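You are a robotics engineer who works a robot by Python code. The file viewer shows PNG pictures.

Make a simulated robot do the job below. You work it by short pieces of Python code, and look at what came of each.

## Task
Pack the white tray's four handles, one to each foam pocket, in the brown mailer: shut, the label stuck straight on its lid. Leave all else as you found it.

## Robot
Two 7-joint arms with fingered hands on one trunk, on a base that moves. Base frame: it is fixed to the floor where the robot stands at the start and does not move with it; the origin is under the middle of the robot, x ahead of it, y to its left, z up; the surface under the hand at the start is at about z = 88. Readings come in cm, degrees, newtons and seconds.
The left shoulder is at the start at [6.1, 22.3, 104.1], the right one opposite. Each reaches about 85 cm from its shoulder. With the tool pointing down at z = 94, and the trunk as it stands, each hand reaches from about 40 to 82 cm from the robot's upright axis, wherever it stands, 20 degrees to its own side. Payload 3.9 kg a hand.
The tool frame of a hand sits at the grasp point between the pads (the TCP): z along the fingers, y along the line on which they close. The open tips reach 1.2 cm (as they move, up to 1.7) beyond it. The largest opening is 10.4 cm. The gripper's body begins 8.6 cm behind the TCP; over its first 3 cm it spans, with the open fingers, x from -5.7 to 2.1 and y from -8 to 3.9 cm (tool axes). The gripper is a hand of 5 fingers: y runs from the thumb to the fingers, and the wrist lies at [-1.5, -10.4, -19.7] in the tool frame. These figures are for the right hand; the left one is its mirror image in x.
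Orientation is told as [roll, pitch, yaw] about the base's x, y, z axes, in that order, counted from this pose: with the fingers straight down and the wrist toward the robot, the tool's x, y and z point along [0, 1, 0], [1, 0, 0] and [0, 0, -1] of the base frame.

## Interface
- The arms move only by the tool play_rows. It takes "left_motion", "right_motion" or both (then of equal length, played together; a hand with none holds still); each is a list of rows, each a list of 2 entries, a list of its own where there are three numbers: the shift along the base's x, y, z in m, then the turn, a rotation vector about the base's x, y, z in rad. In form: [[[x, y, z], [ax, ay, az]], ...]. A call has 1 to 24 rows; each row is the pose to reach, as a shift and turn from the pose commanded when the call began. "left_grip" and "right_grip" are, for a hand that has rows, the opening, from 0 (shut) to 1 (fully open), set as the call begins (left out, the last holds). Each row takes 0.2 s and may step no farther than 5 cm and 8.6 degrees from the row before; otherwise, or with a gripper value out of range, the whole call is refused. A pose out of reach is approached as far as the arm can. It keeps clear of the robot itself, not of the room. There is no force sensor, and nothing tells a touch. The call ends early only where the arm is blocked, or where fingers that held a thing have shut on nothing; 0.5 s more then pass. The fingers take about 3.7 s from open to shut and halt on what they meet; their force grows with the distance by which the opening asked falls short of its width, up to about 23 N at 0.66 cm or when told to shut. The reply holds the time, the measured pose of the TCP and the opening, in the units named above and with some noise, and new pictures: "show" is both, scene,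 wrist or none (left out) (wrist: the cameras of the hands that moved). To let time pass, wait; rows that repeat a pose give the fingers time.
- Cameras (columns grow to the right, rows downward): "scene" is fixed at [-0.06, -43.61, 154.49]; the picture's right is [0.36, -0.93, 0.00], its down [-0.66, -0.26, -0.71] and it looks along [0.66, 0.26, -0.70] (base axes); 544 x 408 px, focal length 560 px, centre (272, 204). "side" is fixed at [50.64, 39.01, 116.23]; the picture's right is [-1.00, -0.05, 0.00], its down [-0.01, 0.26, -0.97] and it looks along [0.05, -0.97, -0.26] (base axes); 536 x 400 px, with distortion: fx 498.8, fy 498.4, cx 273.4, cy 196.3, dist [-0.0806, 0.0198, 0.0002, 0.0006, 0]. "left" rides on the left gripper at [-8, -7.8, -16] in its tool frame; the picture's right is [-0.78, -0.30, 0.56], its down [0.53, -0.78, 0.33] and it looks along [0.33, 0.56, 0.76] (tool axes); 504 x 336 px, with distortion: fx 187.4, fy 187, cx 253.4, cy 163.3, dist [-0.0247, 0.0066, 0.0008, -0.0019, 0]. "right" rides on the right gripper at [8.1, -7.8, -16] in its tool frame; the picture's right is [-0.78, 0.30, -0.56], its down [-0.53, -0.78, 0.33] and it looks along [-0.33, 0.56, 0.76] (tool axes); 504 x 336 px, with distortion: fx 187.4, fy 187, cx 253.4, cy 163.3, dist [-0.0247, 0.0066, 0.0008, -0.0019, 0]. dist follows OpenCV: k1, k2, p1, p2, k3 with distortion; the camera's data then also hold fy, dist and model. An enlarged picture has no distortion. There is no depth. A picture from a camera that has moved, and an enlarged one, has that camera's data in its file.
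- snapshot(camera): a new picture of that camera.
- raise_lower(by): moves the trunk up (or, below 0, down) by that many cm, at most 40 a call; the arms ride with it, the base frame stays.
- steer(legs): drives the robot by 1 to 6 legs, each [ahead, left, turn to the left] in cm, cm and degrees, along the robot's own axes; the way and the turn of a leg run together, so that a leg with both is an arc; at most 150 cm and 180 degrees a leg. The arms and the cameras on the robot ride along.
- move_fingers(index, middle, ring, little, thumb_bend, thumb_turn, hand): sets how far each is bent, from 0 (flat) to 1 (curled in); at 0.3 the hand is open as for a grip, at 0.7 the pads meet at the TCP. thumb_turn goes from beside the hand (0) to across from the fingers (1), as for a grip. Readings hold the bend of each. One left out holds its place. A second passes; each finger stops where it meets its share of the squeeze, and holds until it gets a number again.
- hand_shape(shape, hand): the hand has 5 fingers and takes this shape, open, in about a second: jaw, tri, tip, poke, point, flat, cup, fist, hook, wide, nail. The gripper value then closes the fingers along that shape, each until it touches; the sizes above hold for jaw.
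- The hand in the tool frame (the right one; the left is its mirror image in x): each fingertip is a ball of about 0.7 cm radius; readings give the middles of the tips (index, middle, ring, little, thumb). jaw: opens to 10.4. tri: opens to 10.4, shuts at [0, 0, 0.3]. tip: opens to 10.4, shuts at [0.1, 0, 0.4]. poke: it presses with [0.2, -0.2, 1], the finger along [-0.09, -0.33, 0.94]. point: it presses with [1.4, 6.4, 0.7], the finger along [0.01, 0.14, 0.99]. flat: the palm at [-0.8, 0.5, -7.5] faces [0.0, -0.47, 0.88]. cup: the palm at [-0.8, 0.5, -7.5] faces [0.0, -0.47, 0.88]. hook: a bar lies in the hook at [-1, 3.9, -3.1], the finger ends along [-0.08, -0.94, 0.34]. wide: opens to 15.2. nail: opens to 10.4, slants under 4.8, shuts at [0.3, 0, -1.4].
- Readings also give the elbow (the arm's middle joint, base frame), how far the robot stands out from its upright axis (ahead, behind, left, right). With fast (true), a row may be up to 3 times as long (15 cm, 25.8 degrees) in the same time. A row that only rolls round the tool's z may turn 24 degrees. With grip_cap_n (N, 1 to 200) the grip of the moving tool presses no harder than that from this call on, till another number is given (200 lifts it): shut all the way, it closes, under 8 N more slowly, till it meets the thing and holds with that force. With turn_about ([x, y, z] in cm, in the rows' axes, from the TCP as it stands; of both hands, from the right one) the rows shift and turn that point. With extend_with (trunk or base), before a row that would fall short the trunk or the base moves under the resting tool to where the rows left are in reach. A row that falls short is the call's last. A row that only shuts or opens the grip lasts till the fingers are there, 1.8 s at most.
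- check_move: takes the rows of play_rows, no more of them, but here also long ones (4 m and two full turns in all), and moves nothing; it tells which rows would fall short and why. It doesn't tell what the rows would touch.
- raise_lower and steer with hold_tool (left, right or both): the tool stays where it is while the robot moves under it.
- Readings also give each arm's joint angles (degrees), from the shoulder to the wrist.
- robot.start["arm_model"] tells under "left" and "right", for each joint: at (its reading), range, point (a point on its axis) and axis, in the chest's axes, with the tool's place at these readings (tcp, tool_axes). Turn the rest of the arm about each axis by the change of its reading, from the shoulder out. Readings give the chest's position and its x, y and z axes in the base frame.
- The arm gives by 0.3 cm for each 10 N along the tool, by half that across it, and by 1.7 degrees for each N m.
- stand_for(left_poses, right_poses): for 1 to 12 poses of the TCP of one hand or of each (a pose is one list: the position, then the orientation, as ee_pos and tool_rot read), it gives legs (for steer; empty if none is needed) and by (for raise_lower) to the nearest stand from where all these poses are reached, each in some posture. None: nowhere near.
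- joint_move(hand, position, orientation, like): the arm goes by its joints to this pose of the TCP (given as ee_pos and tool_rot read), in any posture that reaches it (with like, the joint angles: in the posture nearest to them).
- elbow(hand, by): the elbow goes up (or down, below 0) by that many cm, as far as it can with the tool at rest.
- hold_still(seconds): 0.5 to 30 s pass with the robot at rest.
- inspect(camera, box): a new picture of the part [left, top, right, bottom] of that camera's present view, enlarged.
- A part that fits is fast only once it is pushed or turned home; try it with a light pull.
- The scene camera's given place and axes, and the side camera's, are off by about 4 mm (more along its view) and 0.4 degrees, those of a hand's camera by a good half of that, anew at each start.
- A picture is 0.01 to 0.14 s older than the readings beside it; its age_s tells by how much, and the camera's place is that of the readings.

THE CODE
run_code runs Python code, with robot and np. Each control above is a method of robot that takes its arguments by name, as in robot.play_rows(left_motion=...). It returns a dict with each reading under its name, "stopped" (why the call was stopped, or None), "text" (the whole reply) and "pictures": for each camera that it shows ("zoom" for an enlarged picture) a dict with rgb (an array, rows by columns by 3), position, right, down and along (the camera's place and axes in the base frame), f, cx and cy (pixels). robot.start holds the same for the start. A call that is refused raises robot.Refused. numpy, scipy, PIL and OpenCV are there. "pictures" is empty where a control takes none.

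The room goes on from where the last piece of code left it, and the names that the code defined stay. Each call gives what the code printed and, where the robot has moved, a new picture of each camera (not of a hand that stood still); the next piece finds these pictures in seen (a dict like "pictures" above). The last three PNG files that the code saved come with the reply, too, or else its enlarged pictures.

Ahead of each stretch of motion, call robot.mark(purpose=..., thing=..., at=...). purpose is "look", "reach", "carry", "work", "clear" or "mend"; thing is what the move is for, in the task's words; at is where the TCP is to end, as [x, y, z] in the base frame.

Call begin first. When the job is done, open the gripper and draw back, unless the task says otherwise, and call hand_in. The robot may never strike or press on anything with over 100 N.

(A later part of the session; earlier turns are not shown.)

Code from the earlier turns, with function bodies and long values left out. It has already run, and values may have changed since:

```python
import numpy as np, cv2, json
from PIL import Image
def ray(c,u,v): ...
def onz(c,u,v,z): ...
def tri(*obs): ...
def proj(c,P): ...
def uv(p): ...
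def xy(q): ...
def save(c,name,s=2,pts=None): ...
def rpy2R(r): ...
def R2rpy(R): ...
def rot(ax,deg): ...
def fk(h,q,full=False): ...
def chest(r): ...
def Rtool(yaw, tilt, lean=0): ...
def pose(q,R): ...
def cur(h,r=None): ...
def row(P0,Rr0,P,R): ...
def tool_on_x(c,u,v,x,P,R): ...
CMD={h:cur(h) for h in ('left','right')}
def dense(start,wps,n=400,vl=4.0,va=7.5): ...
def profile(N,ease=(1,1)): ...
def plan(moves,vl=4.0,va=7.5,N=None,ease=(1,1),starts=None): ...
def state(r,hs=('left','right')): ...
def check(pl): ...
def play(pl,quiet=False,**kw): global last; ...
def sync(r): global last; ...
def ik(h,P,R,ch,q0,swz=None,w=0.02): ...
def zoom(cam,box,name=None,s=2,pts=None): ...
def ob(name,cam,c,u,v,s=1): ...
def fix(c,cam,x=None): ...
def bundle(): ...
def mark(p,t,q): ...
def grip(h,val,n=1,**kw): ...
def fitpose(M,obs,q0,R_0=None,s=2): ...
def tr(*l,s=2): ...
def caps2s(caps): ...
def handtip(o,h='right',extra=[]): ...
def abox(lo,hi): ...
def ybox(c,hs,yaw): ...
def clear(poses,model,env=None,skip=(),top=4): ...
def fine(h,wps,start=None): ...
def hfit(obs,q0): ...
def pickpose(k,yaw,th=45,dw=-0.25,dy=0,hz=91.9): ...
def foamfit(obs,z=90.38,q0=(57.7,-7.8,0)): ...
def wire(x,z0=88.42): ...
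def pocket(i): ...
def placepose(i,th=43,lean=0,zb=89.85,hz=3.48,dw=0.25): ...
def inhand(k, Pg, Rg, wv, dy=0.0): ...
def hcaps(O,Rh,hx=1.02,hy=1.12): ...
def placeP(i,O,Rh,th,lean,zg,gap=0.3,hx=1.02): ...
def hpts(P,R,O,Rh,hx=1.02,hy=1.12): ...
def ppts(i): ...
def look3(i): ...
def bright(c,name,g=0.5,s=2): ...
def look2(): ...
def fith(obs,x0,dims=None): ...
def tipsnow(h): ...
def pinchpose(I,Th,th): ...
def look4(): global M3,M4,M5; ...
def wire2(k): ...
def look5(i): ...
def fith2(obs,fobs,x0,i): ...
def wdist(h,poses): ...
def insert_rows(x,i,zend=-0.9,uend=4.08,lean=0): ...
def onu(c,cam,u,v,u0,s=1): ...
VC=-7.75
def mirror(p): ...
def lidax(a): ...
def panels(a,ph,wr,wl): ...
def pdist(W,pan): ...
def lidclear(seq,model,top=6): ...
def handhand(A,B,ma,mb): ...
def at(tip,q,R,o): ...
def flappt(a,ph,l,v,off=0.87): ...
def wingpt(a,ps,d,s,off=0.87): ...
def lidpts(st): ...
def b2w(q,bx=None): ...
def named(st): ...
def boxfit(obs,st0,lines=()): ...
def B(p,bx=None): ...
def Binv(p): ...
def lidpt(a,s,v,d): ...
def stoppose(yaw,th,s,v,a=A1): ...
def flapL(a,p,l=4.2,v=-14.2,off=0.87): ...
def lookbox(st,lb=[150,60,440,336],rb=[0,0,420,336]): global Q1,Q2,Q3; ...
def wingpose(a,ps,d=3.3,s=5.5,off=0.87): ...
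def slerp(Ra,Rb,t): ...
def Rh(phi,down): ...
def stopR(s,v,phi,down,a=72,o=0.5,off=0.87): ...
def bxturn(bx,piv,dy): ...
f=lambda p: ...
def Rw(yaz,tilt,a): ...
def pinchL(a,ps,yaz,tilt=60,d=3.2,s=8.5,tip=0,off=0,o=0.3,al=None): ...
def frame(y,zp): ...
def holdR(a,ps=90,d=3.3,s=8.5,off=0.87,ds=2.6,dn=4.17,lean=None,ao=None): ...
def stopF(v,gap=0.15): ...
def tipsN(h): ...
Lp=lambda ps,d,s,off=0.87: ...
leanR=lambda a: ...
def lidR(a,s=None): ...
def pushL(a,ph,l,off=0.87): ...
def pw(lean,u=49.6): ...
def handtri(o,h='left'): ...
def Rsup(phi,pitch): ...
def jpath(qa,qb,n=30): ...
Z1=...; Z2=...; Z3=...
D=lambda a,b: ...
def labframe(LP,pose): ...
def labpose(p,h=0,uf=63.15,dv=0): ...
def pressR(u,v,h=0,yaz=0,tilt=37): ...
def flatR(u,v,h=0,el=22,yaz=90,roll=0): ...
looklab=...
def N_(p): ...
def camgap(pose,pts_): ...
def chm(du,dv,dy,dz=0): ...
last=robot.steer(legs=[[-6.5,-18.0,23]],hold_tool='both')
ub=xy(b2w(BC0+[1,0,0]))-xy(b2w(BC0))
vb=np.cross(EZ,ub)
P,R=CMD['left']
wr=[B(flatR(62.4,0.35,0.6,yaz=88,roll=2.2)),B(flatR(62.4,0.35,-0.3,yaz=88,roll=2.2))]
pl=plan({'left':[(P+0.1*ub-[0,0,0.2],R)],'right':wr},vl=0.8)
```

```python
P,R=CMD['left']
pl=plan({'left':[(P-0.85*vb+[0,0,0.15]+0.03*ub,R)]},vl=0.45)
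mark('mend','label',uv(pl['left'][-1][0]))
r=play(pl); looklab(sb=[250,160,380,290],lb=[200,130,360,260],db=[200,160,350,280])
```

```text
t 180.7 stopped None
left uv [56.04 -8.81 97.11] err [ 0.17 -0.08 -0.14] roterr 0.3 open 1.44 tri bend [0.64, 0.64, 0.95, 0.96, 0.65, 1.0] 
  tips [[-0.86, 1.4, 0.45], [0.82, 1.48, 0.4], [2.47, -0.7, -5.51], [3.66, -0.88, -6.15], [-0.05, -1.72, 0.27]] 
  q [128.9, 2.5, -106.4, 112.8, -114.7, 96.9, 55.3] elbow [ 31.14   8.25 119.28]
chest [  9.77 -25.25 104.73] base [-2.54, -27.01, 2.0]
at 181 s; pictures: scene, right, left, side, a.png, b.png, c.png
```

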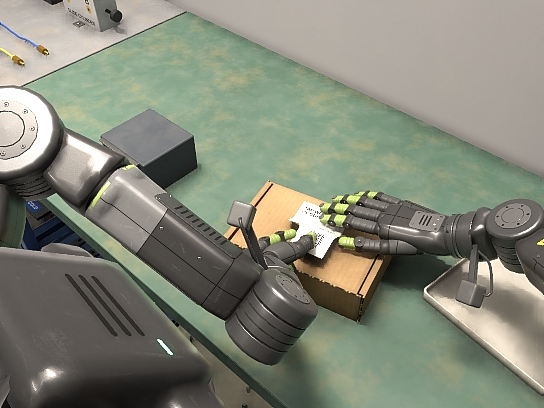

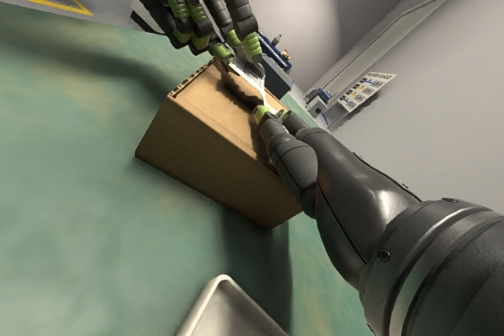

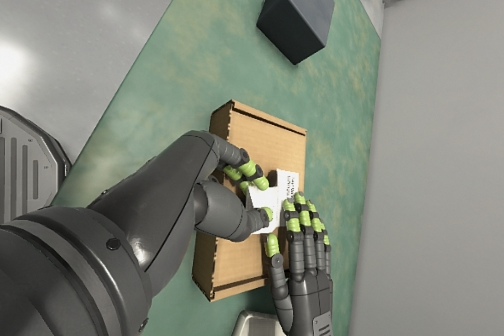

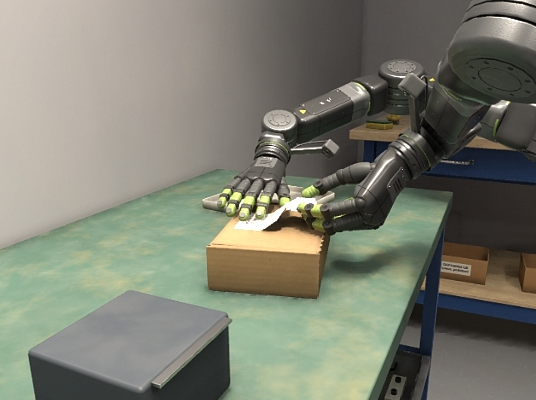

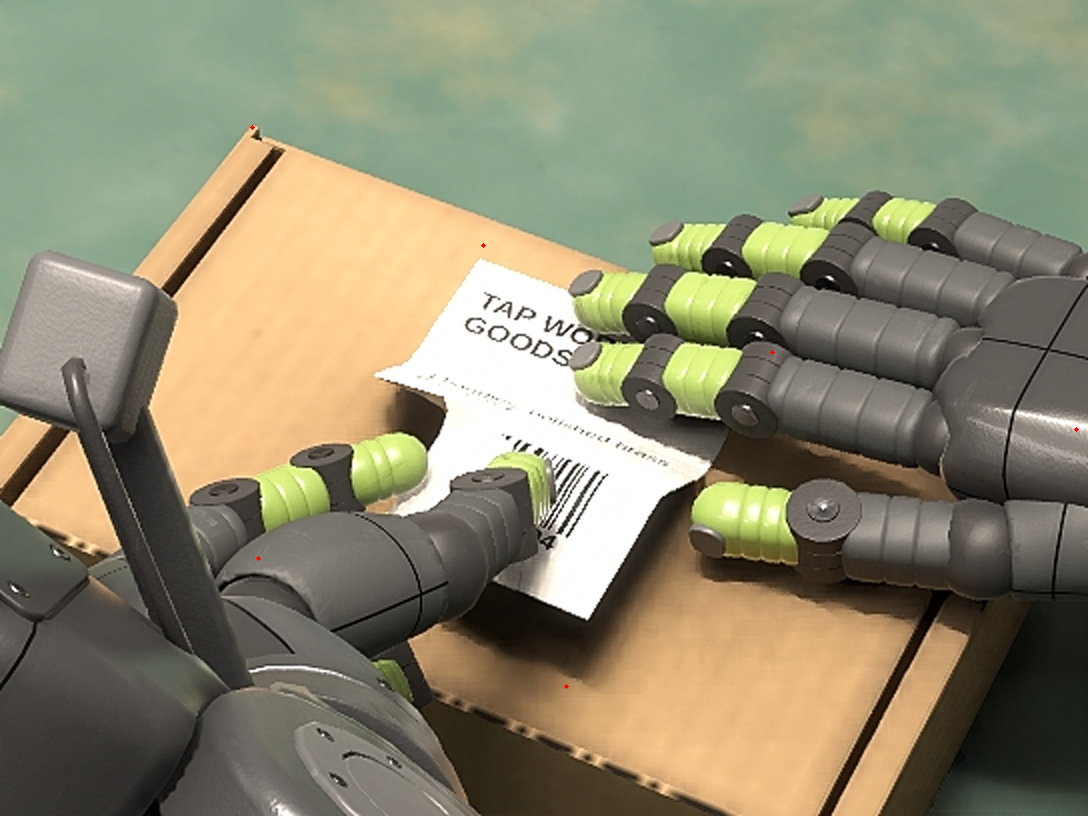

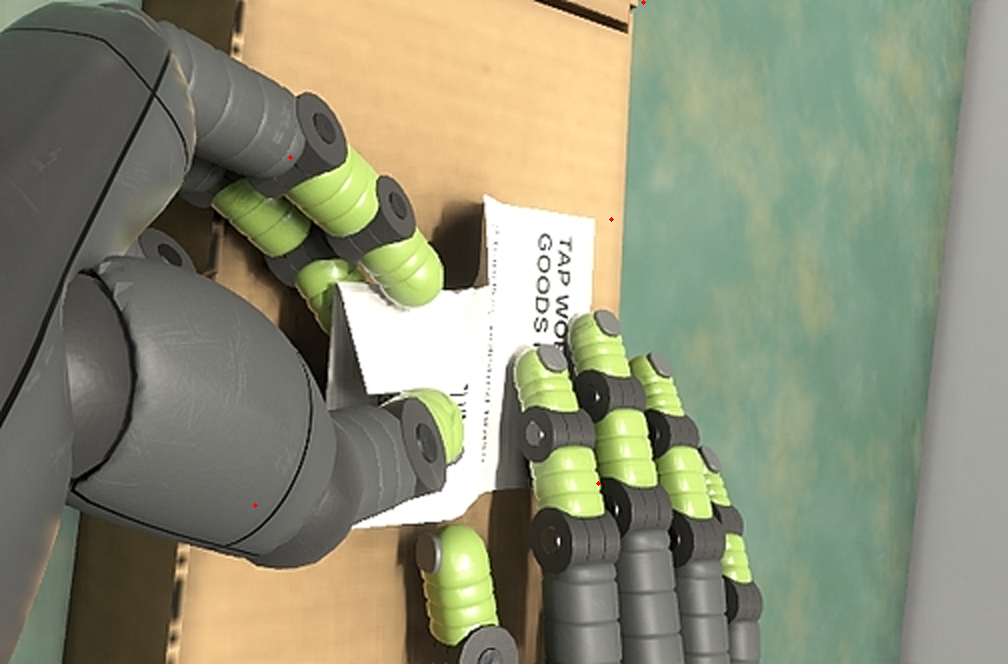

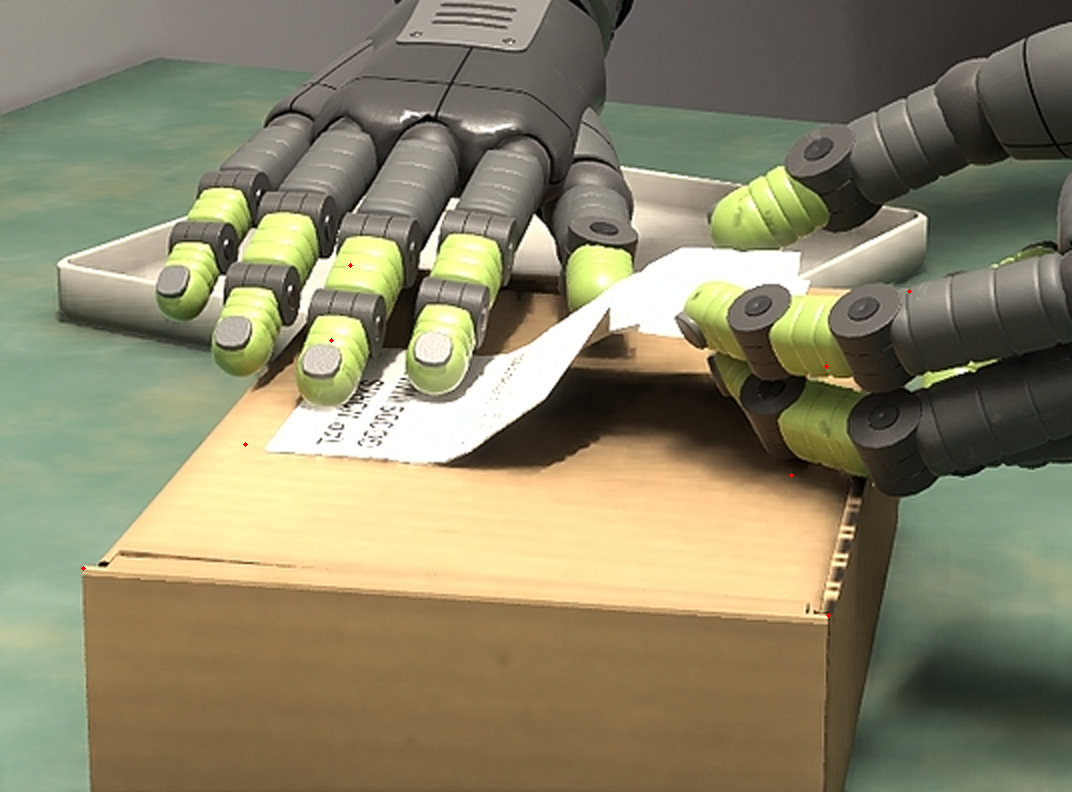

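```python
for k,l in {'FL':[('scene',Z1,480,258),('left',Z2,594,217),('side',Z3,265,451)],'E3':[('scene',Z1,407,362),('side',Z3,447,464)],'K1':[('scene',Z1,373,375),('left',Z2,484,195),('side',Z3,547,397)],'NR':[('scene',Z1,588,620),('left',Z2,325,530)]}.items(): print(k,(N_(tr(*l)[0])-[0,VC,0]).round(2))
def ons(cam,c,u,v,z): return (N_(uv(onz(fix(c,cam),u/2,v/2,z)))-[0,VC,0]).round(2)
print('R edge',ons('scene',Z1,712,464,94.14),ons('scene',Z1,728,432,94.14),'L edge',ons('scene',Z1,480,258,94.16),ons('scene',Z1,407,362,94.14))
tp=xy(tipsnow('right'))
for cam,box,nm in (('side',[220,195,280,240],'a.png'),('scene',[295,180,355,225],'b.png')):
    z=fix(zoom(cam,box),cam); im=cv2.resize(z['rgb'],None,fx=2,fy=2,interpolation=cv2.INTER_CUBIC)
    for t in tp:
        p=proj(z,t)[0]*2; rr=0.7*z['f']*2/((t-z['position'])@z['along']); cv2.circle(im,(int(p[0]),int(p[1])),int(rr),(255,0,0),1)
        g=proj(z,np.r_[t[:2],94.15])[0]*2; cv2.circle(im,(int(g[0]),int(g[1])),2,(0,0,255),-1)
    Image.fromarray(im).save(nm)
z=zoom('right',[190,50,290,140],'c.png')
```

```text
FL [62.75  3.78 94.12]
E3 [58.89  3.73 94.1 ]
K1 [56.78  3.6  95.59]
NR [52.33 -3.96 96.05]
R edge [59.34 -3.95 94.14] [60.44 -3.87 94.14] L edge [62.85  3.74 94.16] [58.89  3.72 94.14]
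at 181 s; pictures: scene, side, a.png, b.png, c.png
```

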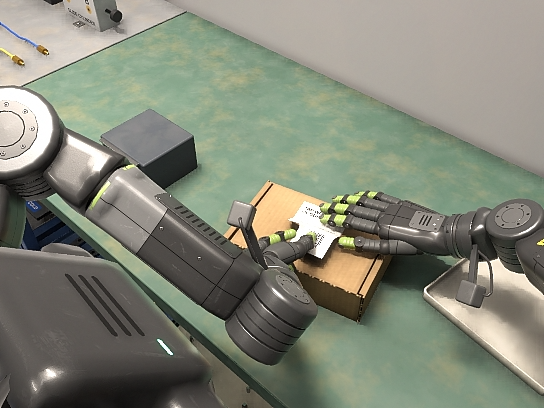

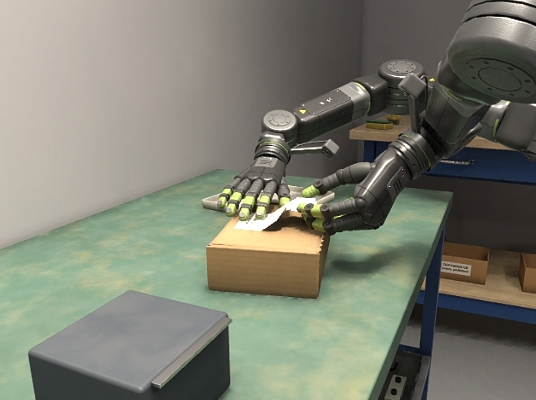

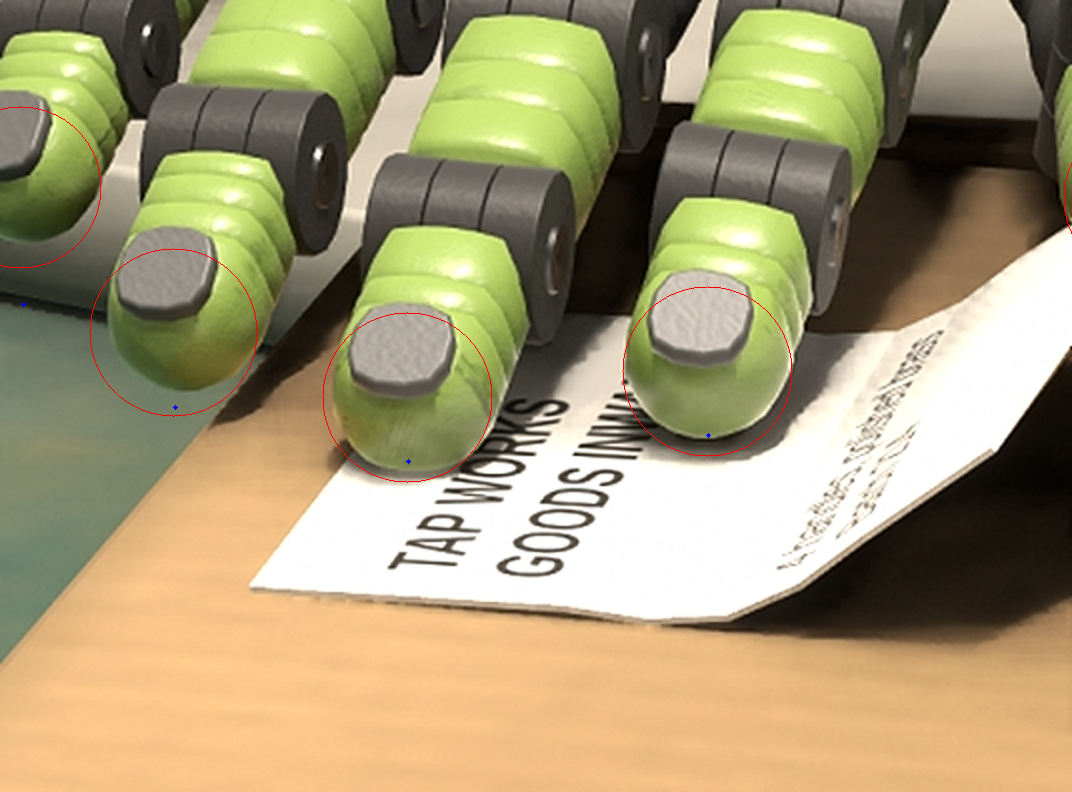

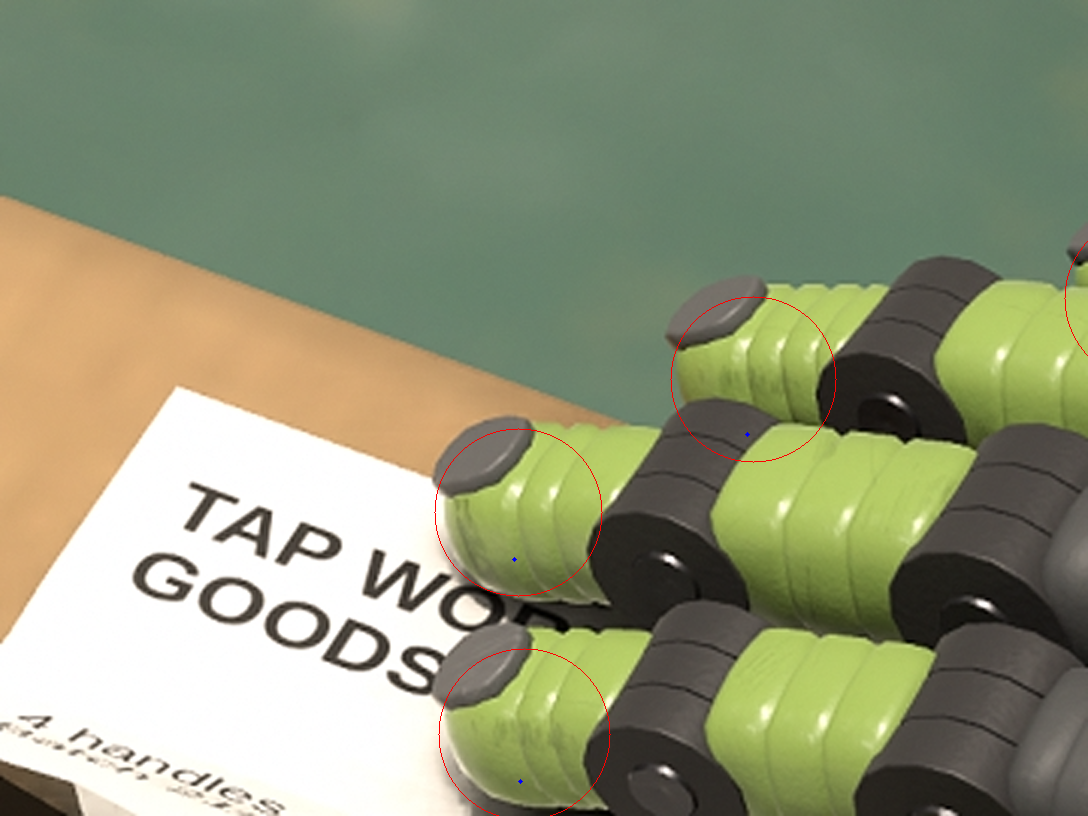

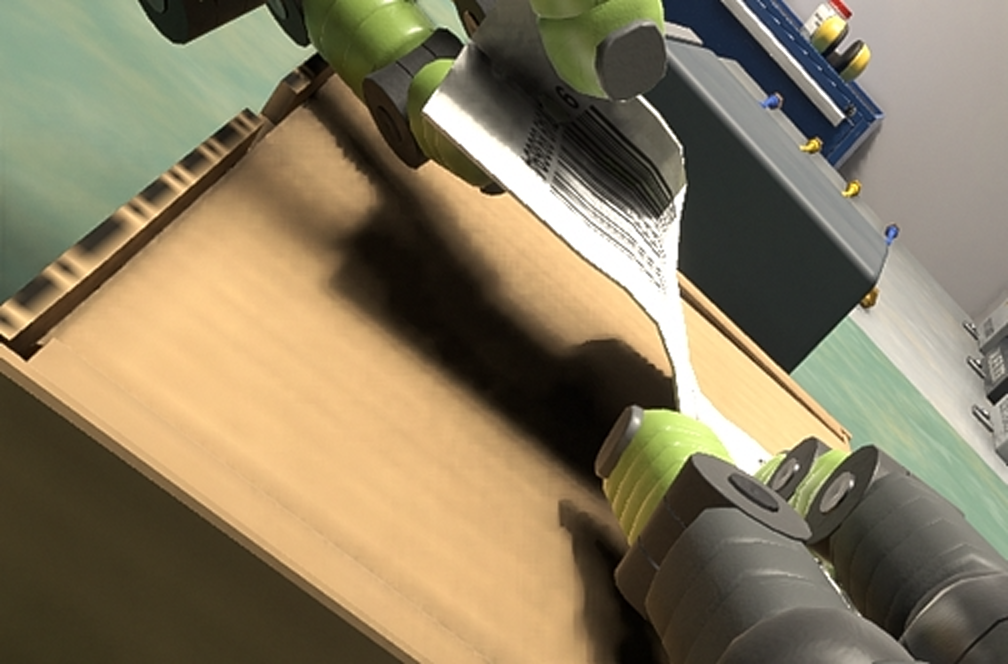

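```python
wr=[B(flatR(62.3,0.35,-0.7,yaz=88,roll=2.6))]
pl=plan({'right':wr},vl=0.3)
mark('work','label',uv(wr[-1][0]))
r=play(pl); print([ (N_(t)-[0,VC,0]).round(2) for t in tipsnow('right')])
def tipview():
    tp=xy(tipsnow('right'))
    z=fix(zoom('side',[215,175,335,250]),'side'); im=cv2.resize(z['rgb'],None,fx=2,fy=2,interpolation=cv2.INTER_CUBIC)
    for t in tp:
        p=proj(z,t)[0]*2; rr=0.7*z['f']*2/((t-z['position'])@z['along']); cv2.circle(im,(int(p[0]),int(p[1])),int(rr),(255,0,0),1)
    Image.fromarray(im).save('a.png')
tipview(); z=zoom('side',[220,195,280,240],'b.png'); z=zoom('scene',[250,160,380,290],'c.png')
```

```text
t 181.6 stopped None
right uv [ 66.  -15.1  88.6] err [ 0.06 -0.04  0.18] roterr 0.6 open 0.01 flat bend [0.0, 0.0, 0.0, 0.01, 0.7, 0.0] 
  tips [[1.21, 9.71, -2.55], [-1.09, 10.76, -2.04], [-3.32, 9.67, -2.39], [-5.49, 7.43, -3.57], [4.0, 5.78, -4.75]] 
  q [-59.1, 135.7, 55.8, 83.5, -9.3, 42.7, 94.5] elbow [ 52.23 -54.6  111.7 ]
chest [  9.76 -25.26 104.74] base [-2.54, -27.01, 2.0]
[array([59.92, -0.66, 94.3 ]), array([62.31,  0.36, 94.4 ]), array([64.48, -0.76, 94.4 ]), array([66.55, -3.41, 94.8 ]), array([56.99, -5.09, 94.7 ])]
at 182 s; pictures: scene, right, side, a.png, b.png, c.png
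```

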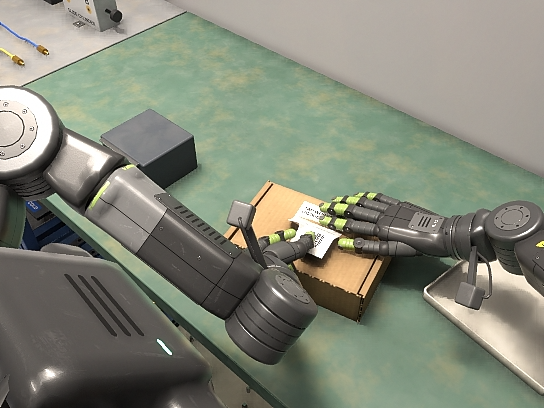

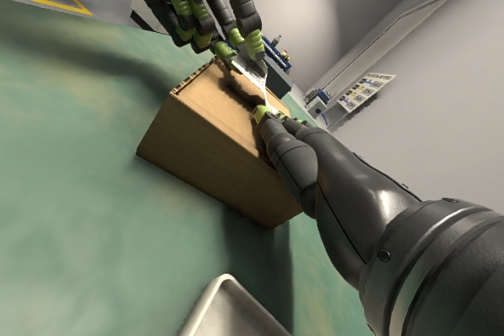

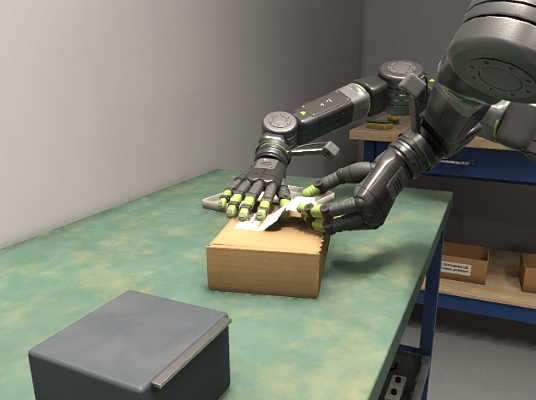

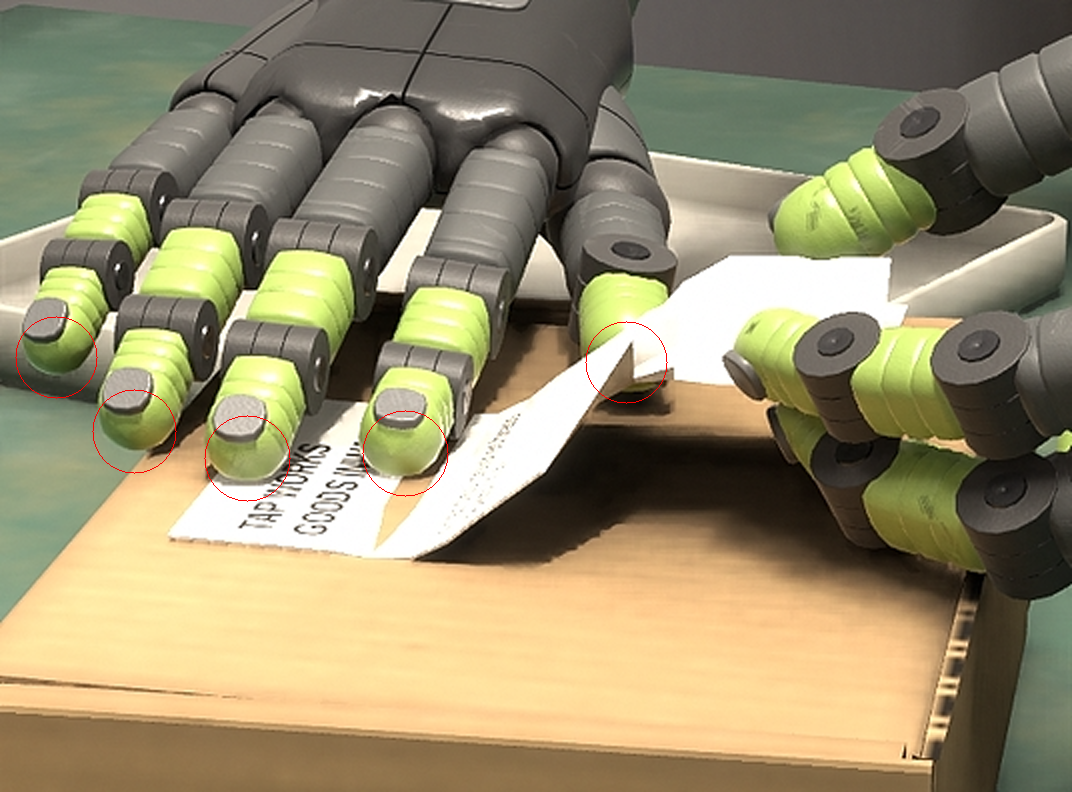

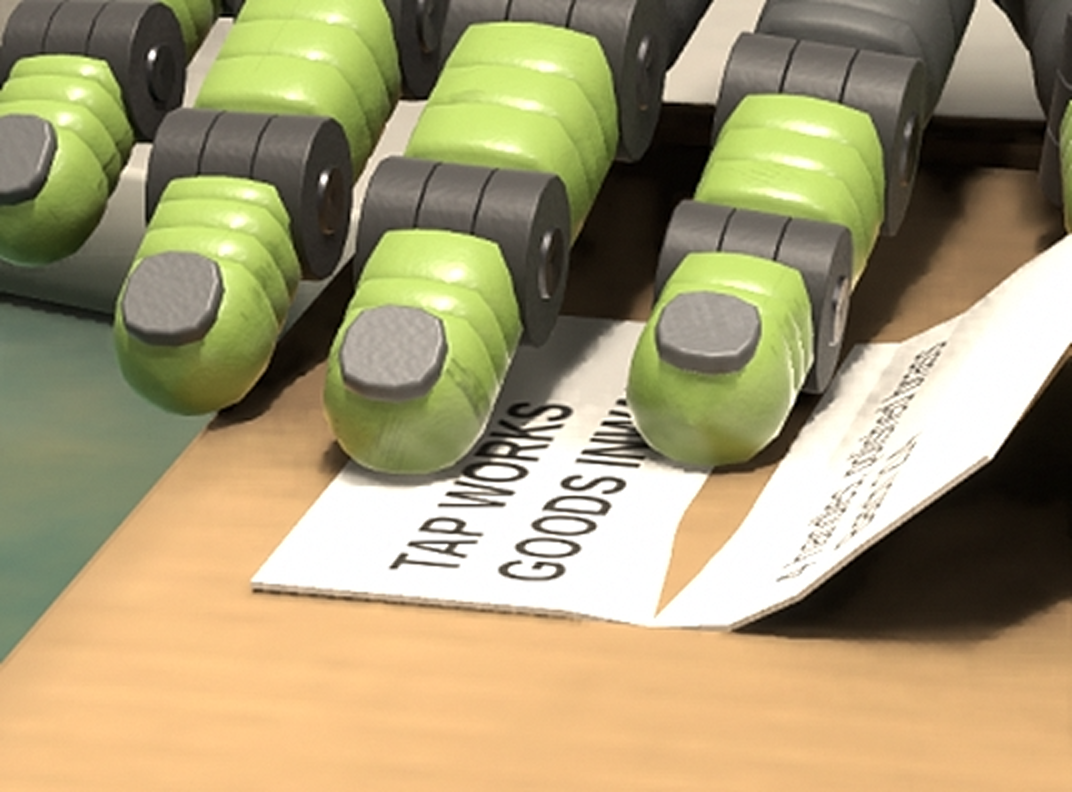

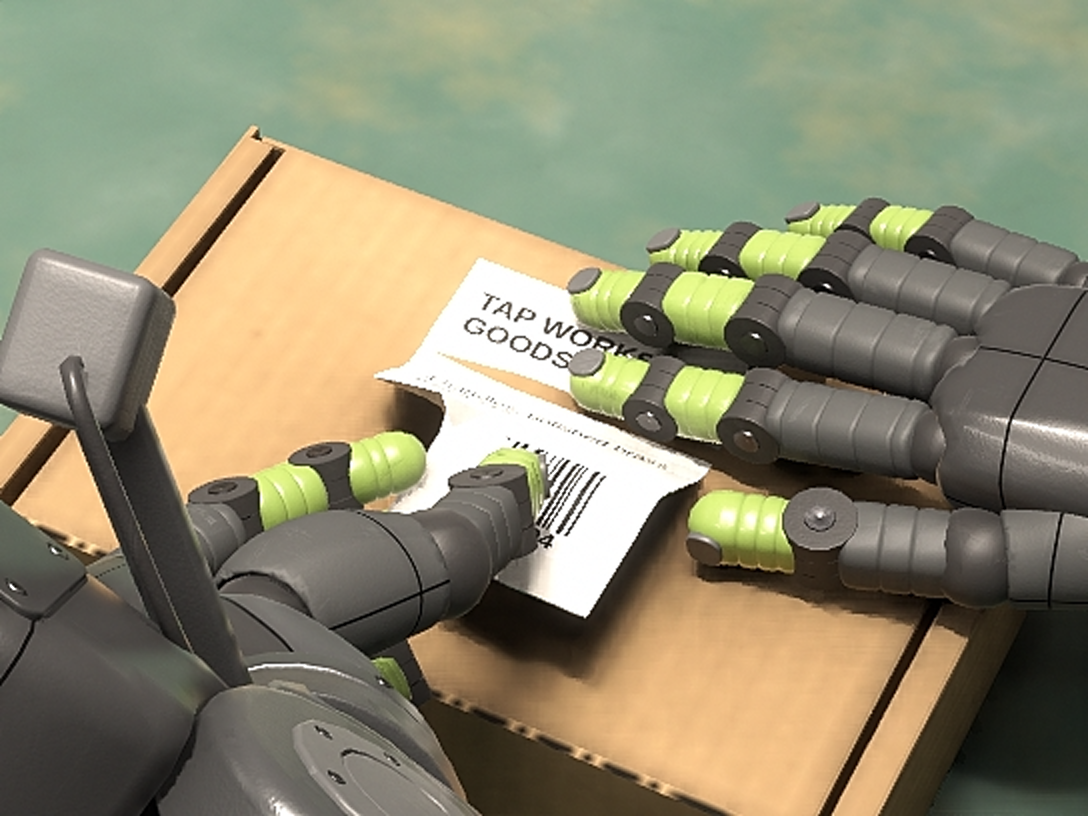

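```python
P,R=CMD['left']
pl=plan({'right':[B(flatR(62.3,0.35,-0.55,yaz=88,roll=0.5))],'left':[(P-1.0*ub+0.1*vb,R)]},vl=0.35)
mark('clear','label',uv(P-3.5*ub))
r=play(pl); looklab(sb=[250,160,380,290],lb=[200,130,360,260],db=[200,160,350,280])
```

```text
t 183.0 stopped None
right uv [ 65.8  -15.1   88.66] err [0.08 0.01 0.06] roterr 0.3 open 0.01 flat bend [0.0, 0.0, 0.0, 0.01, 0.7, 0.0] 
  tips [[1.22, 10.01, -2.97], [-1.02, 10.69, -2.1], [-3.31, 9.72, -2.39], [-5.49, 7.43, -3.57], [4.0, 5.78, -4.75]] 
  q [-58.8, 136.1, 55.2, 83.0, -8.7, 43.8, 95.9] elbow [ 52.27 -54.43 111.44]
left uv [55.02 -8.93 97.14] err [ 0.15 -0.06 -0.11] roterr 0.3 open 1.56 tri bend [0.64, 0.63, 0.95, 0.96, 0.64, 1.0] 
  tips [[-0.98, 1.49, 0.36], [0.92, 1.55, 0.4], [2.47, -0.7, -5.51], [3.66, -0.88, -6.15], [-0.02, -1.51, 0.31]] 
  q [129.2, 2.7, -106.1, 114.7, -114.3, 97.8, 56.6] elbow [ 31.1    7.97 119.36]
chest [  9.76 -25.25 104.73] base [-2.54, -27.0, 2.0]
at 183 s; pictures: scene, left, side, a.png, b.png, c.png
```

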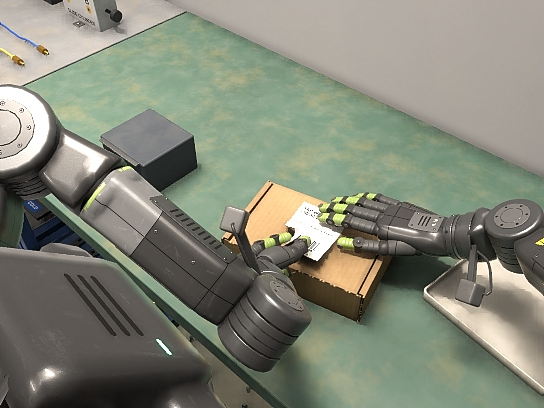

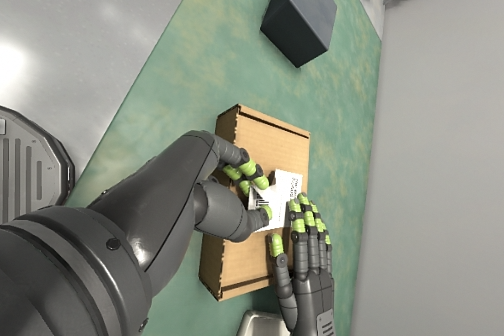

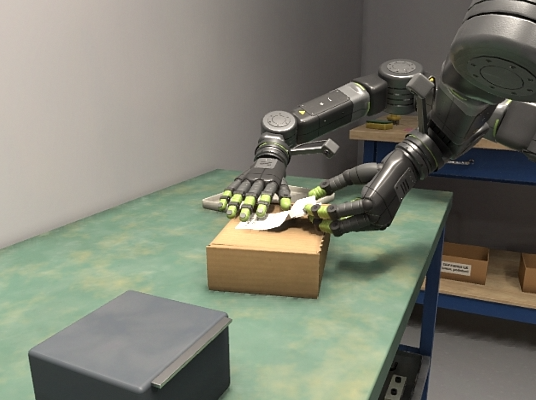

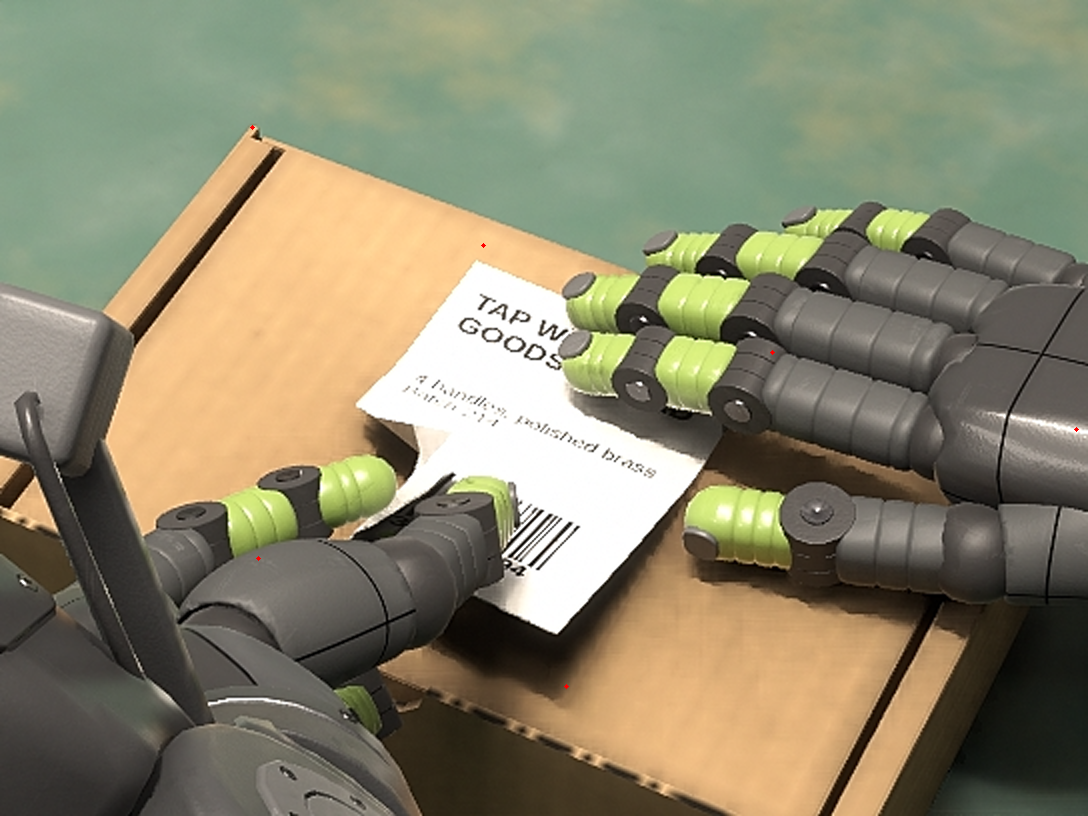

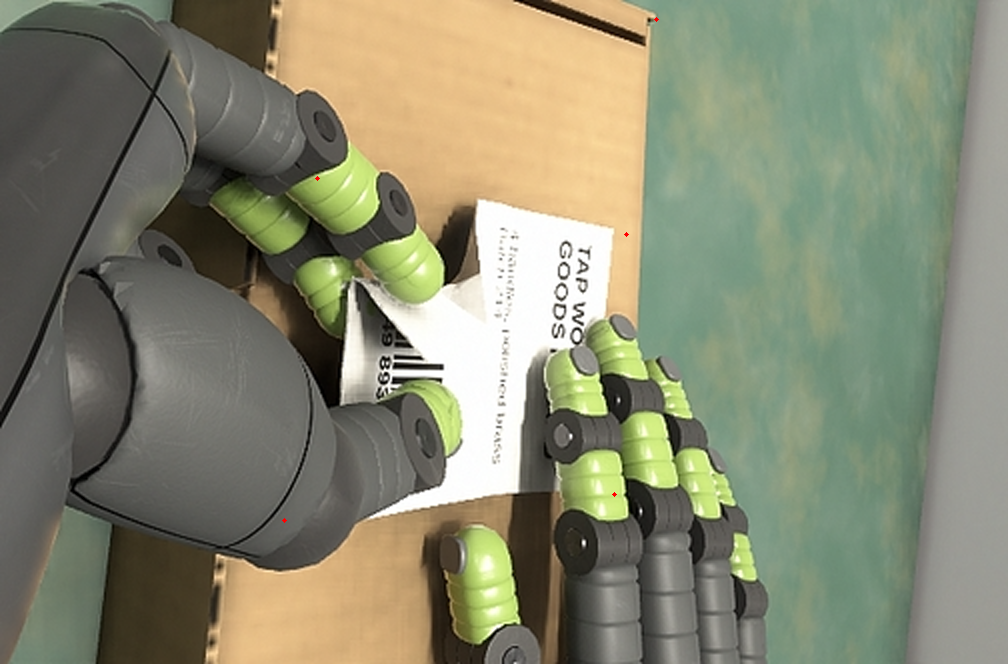

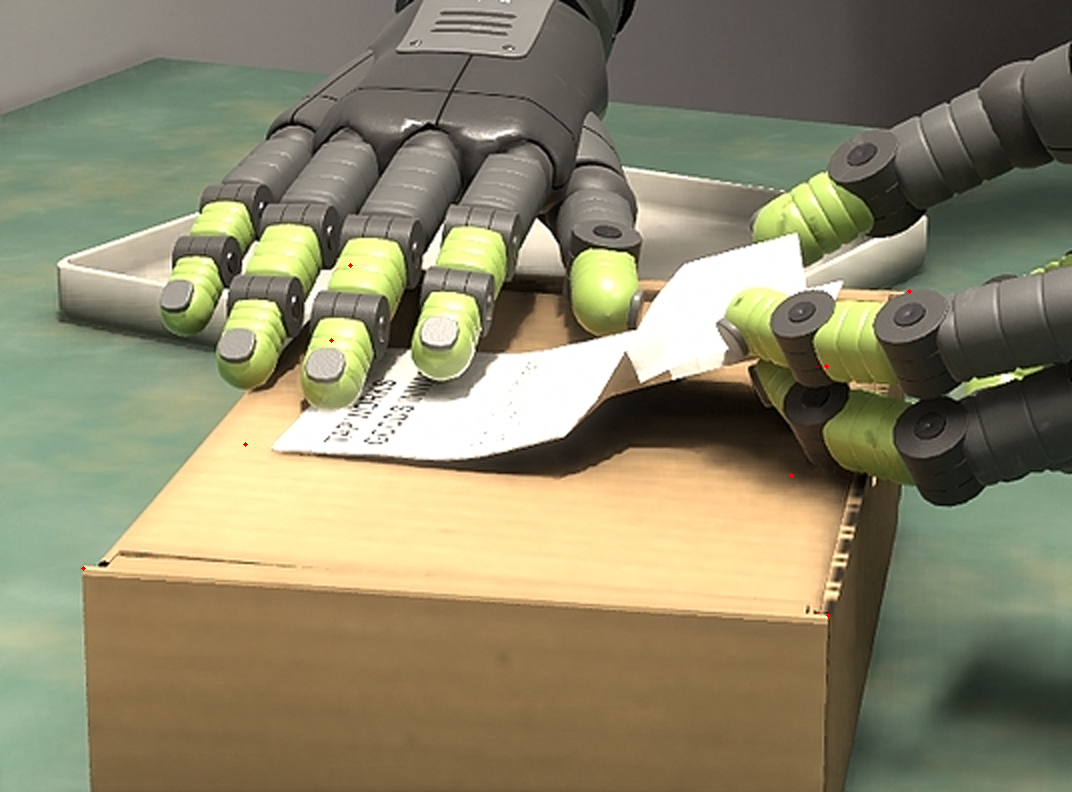

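```python
for k,l in {'FL':[('scene',Z1,476,262),('left',Z2,613,228),('side',Z3,271,450)],'K1':[('scene',Z1,356,406),('left',Z2,477,200),('side',Z3,564,438)],'NR':[('scene',Z1,558,634),('side',Z3,843,281)]}.items(): print(k,(N_(tr(*l)[0])-[0,VC,0]).round(2))
print([ (N_(t)-[0,VC,0]).round(2) for t in tipsnow('left')]); print([ (N_(t)-[0,VC,0]).round(2) for t in tipsnow('right')])
z=zoom('side',[220,195,290,245],'a.png'); z=zoom('side',[275,185,345,240],'b.png'); z=zoom('left',[232,160,296,215],'c.png')
```

```text
FL [62.62  3.85 94.2 ]
K1 [56.41  3.87 94.83]
NR [51.38 -3.66 96.34]
[array([52.66,  1.59, 96.9 ]), array([52.07,  0.71, 95.5 ]), array([46.06, -1.11, 97.2 ]), array([45.02, -1.65, 96.7 ]), array([52.35, -1.38, 98.  ])]
[array([60.01, -0.55, 95.  ]), array([62.21,  0.35, 94.5 ]), array([64.46, -0.66, 94.5 ]), array([66.55, -3.41, 94.8 ]), array([56.99, -5.09, 95.  ])]
at 183 s; pictures: scene, side, a.png, b.png, c.png
```

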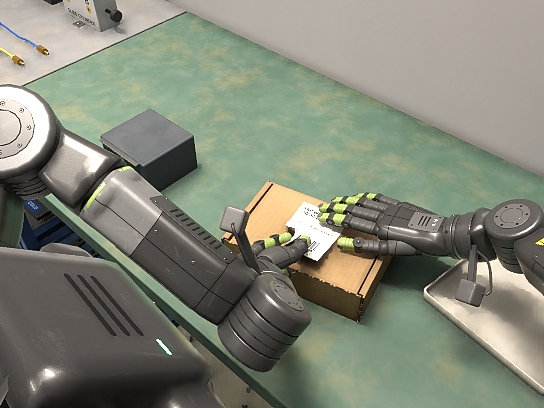

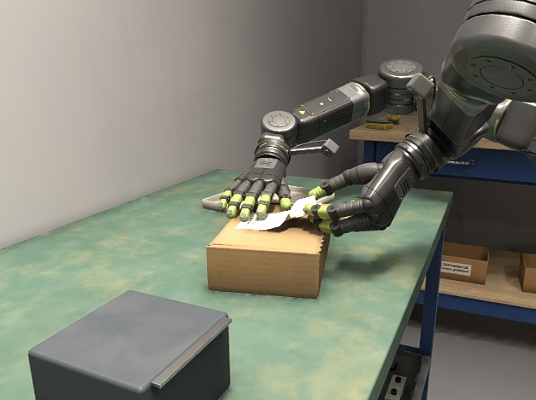

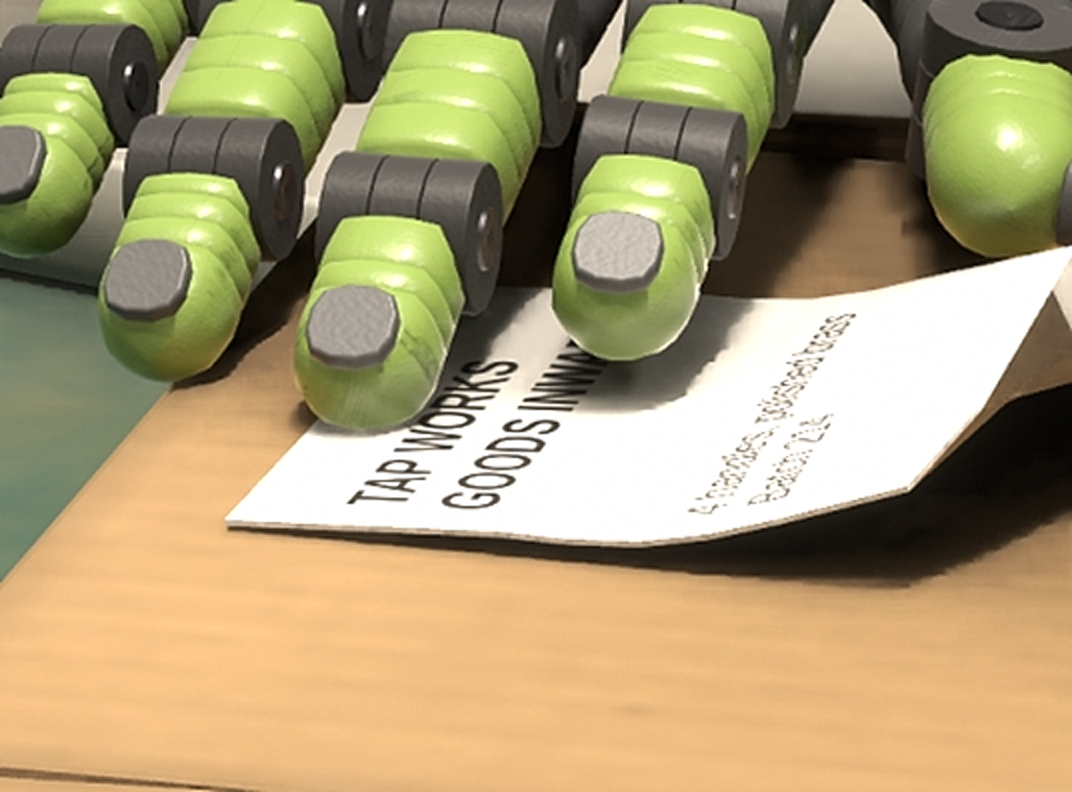

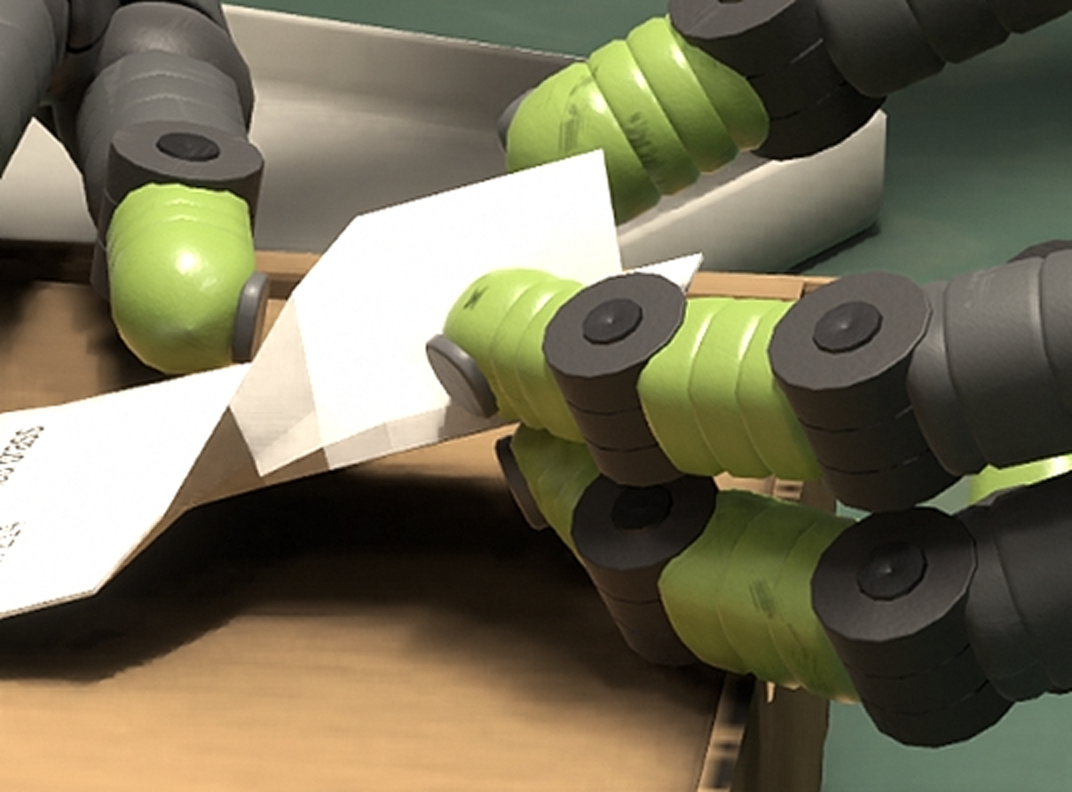

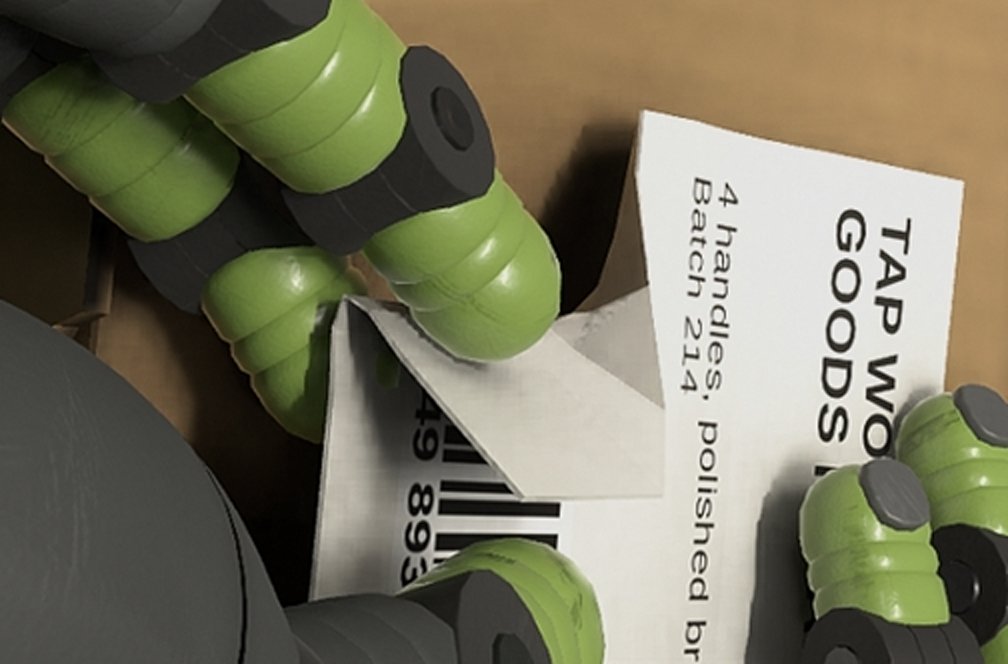

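```python
mark('work','label',uv(CMD['right'][0]))
last=robot.move_fingers(index=0.04,middle=0.04,hand='right'); state(last)
z=zoom('side',[220,195,290,245],'a.png'); z=zoom('scene',[250,160,380,290],'b.png')
```

```text
t 184.3 stopped None
left uv [55.03 -8.94 97.12] err [ 0.15 -0.08 -0.13] roterr 0.3 open 1.52 tri bend [0.64, 0.64, 0.95, 0.96, 0.64, 1.0] 
  tips [[-0.98, 1.49, 0.36], [0.85, 1.53, 0.34], [2.47, -0.7, -5.51], [3.66, -0.88, -6.15], [-0.02, -1.51, 0.31]] 
  q [129.1, 2.7, -106.1, 114.6, -114.3, 97.8, 56.6] elbow [ 31.1    7.97 119.36]
right uv [ 65.71 -15.1   88.86] err [-0.02  0.01  0.26] roterr 0.7 open 3.85 fingers bend [0.0, 0.01, 0.0, 0.01, 0.7, 0.0] 
  tips [[1.16, 9.42, -2.22], [-1.02, 10.46, -1.92], [-3.31, 9.72, -2.39], [-5.49, 7.43, -3.57], [4.0, 5.78, -4.75]] 
  q [-59.0, 136.1, 55.6, 82.8, -8.4, 44.0, 95.6] elbow [ 52.27 -54.43 111.44]
chest [  9.73 -25.25 104.74] base [-2.54, -27.0, 2.0]
at 184 s; pictures: scene, right, side, a.png, b.png
```

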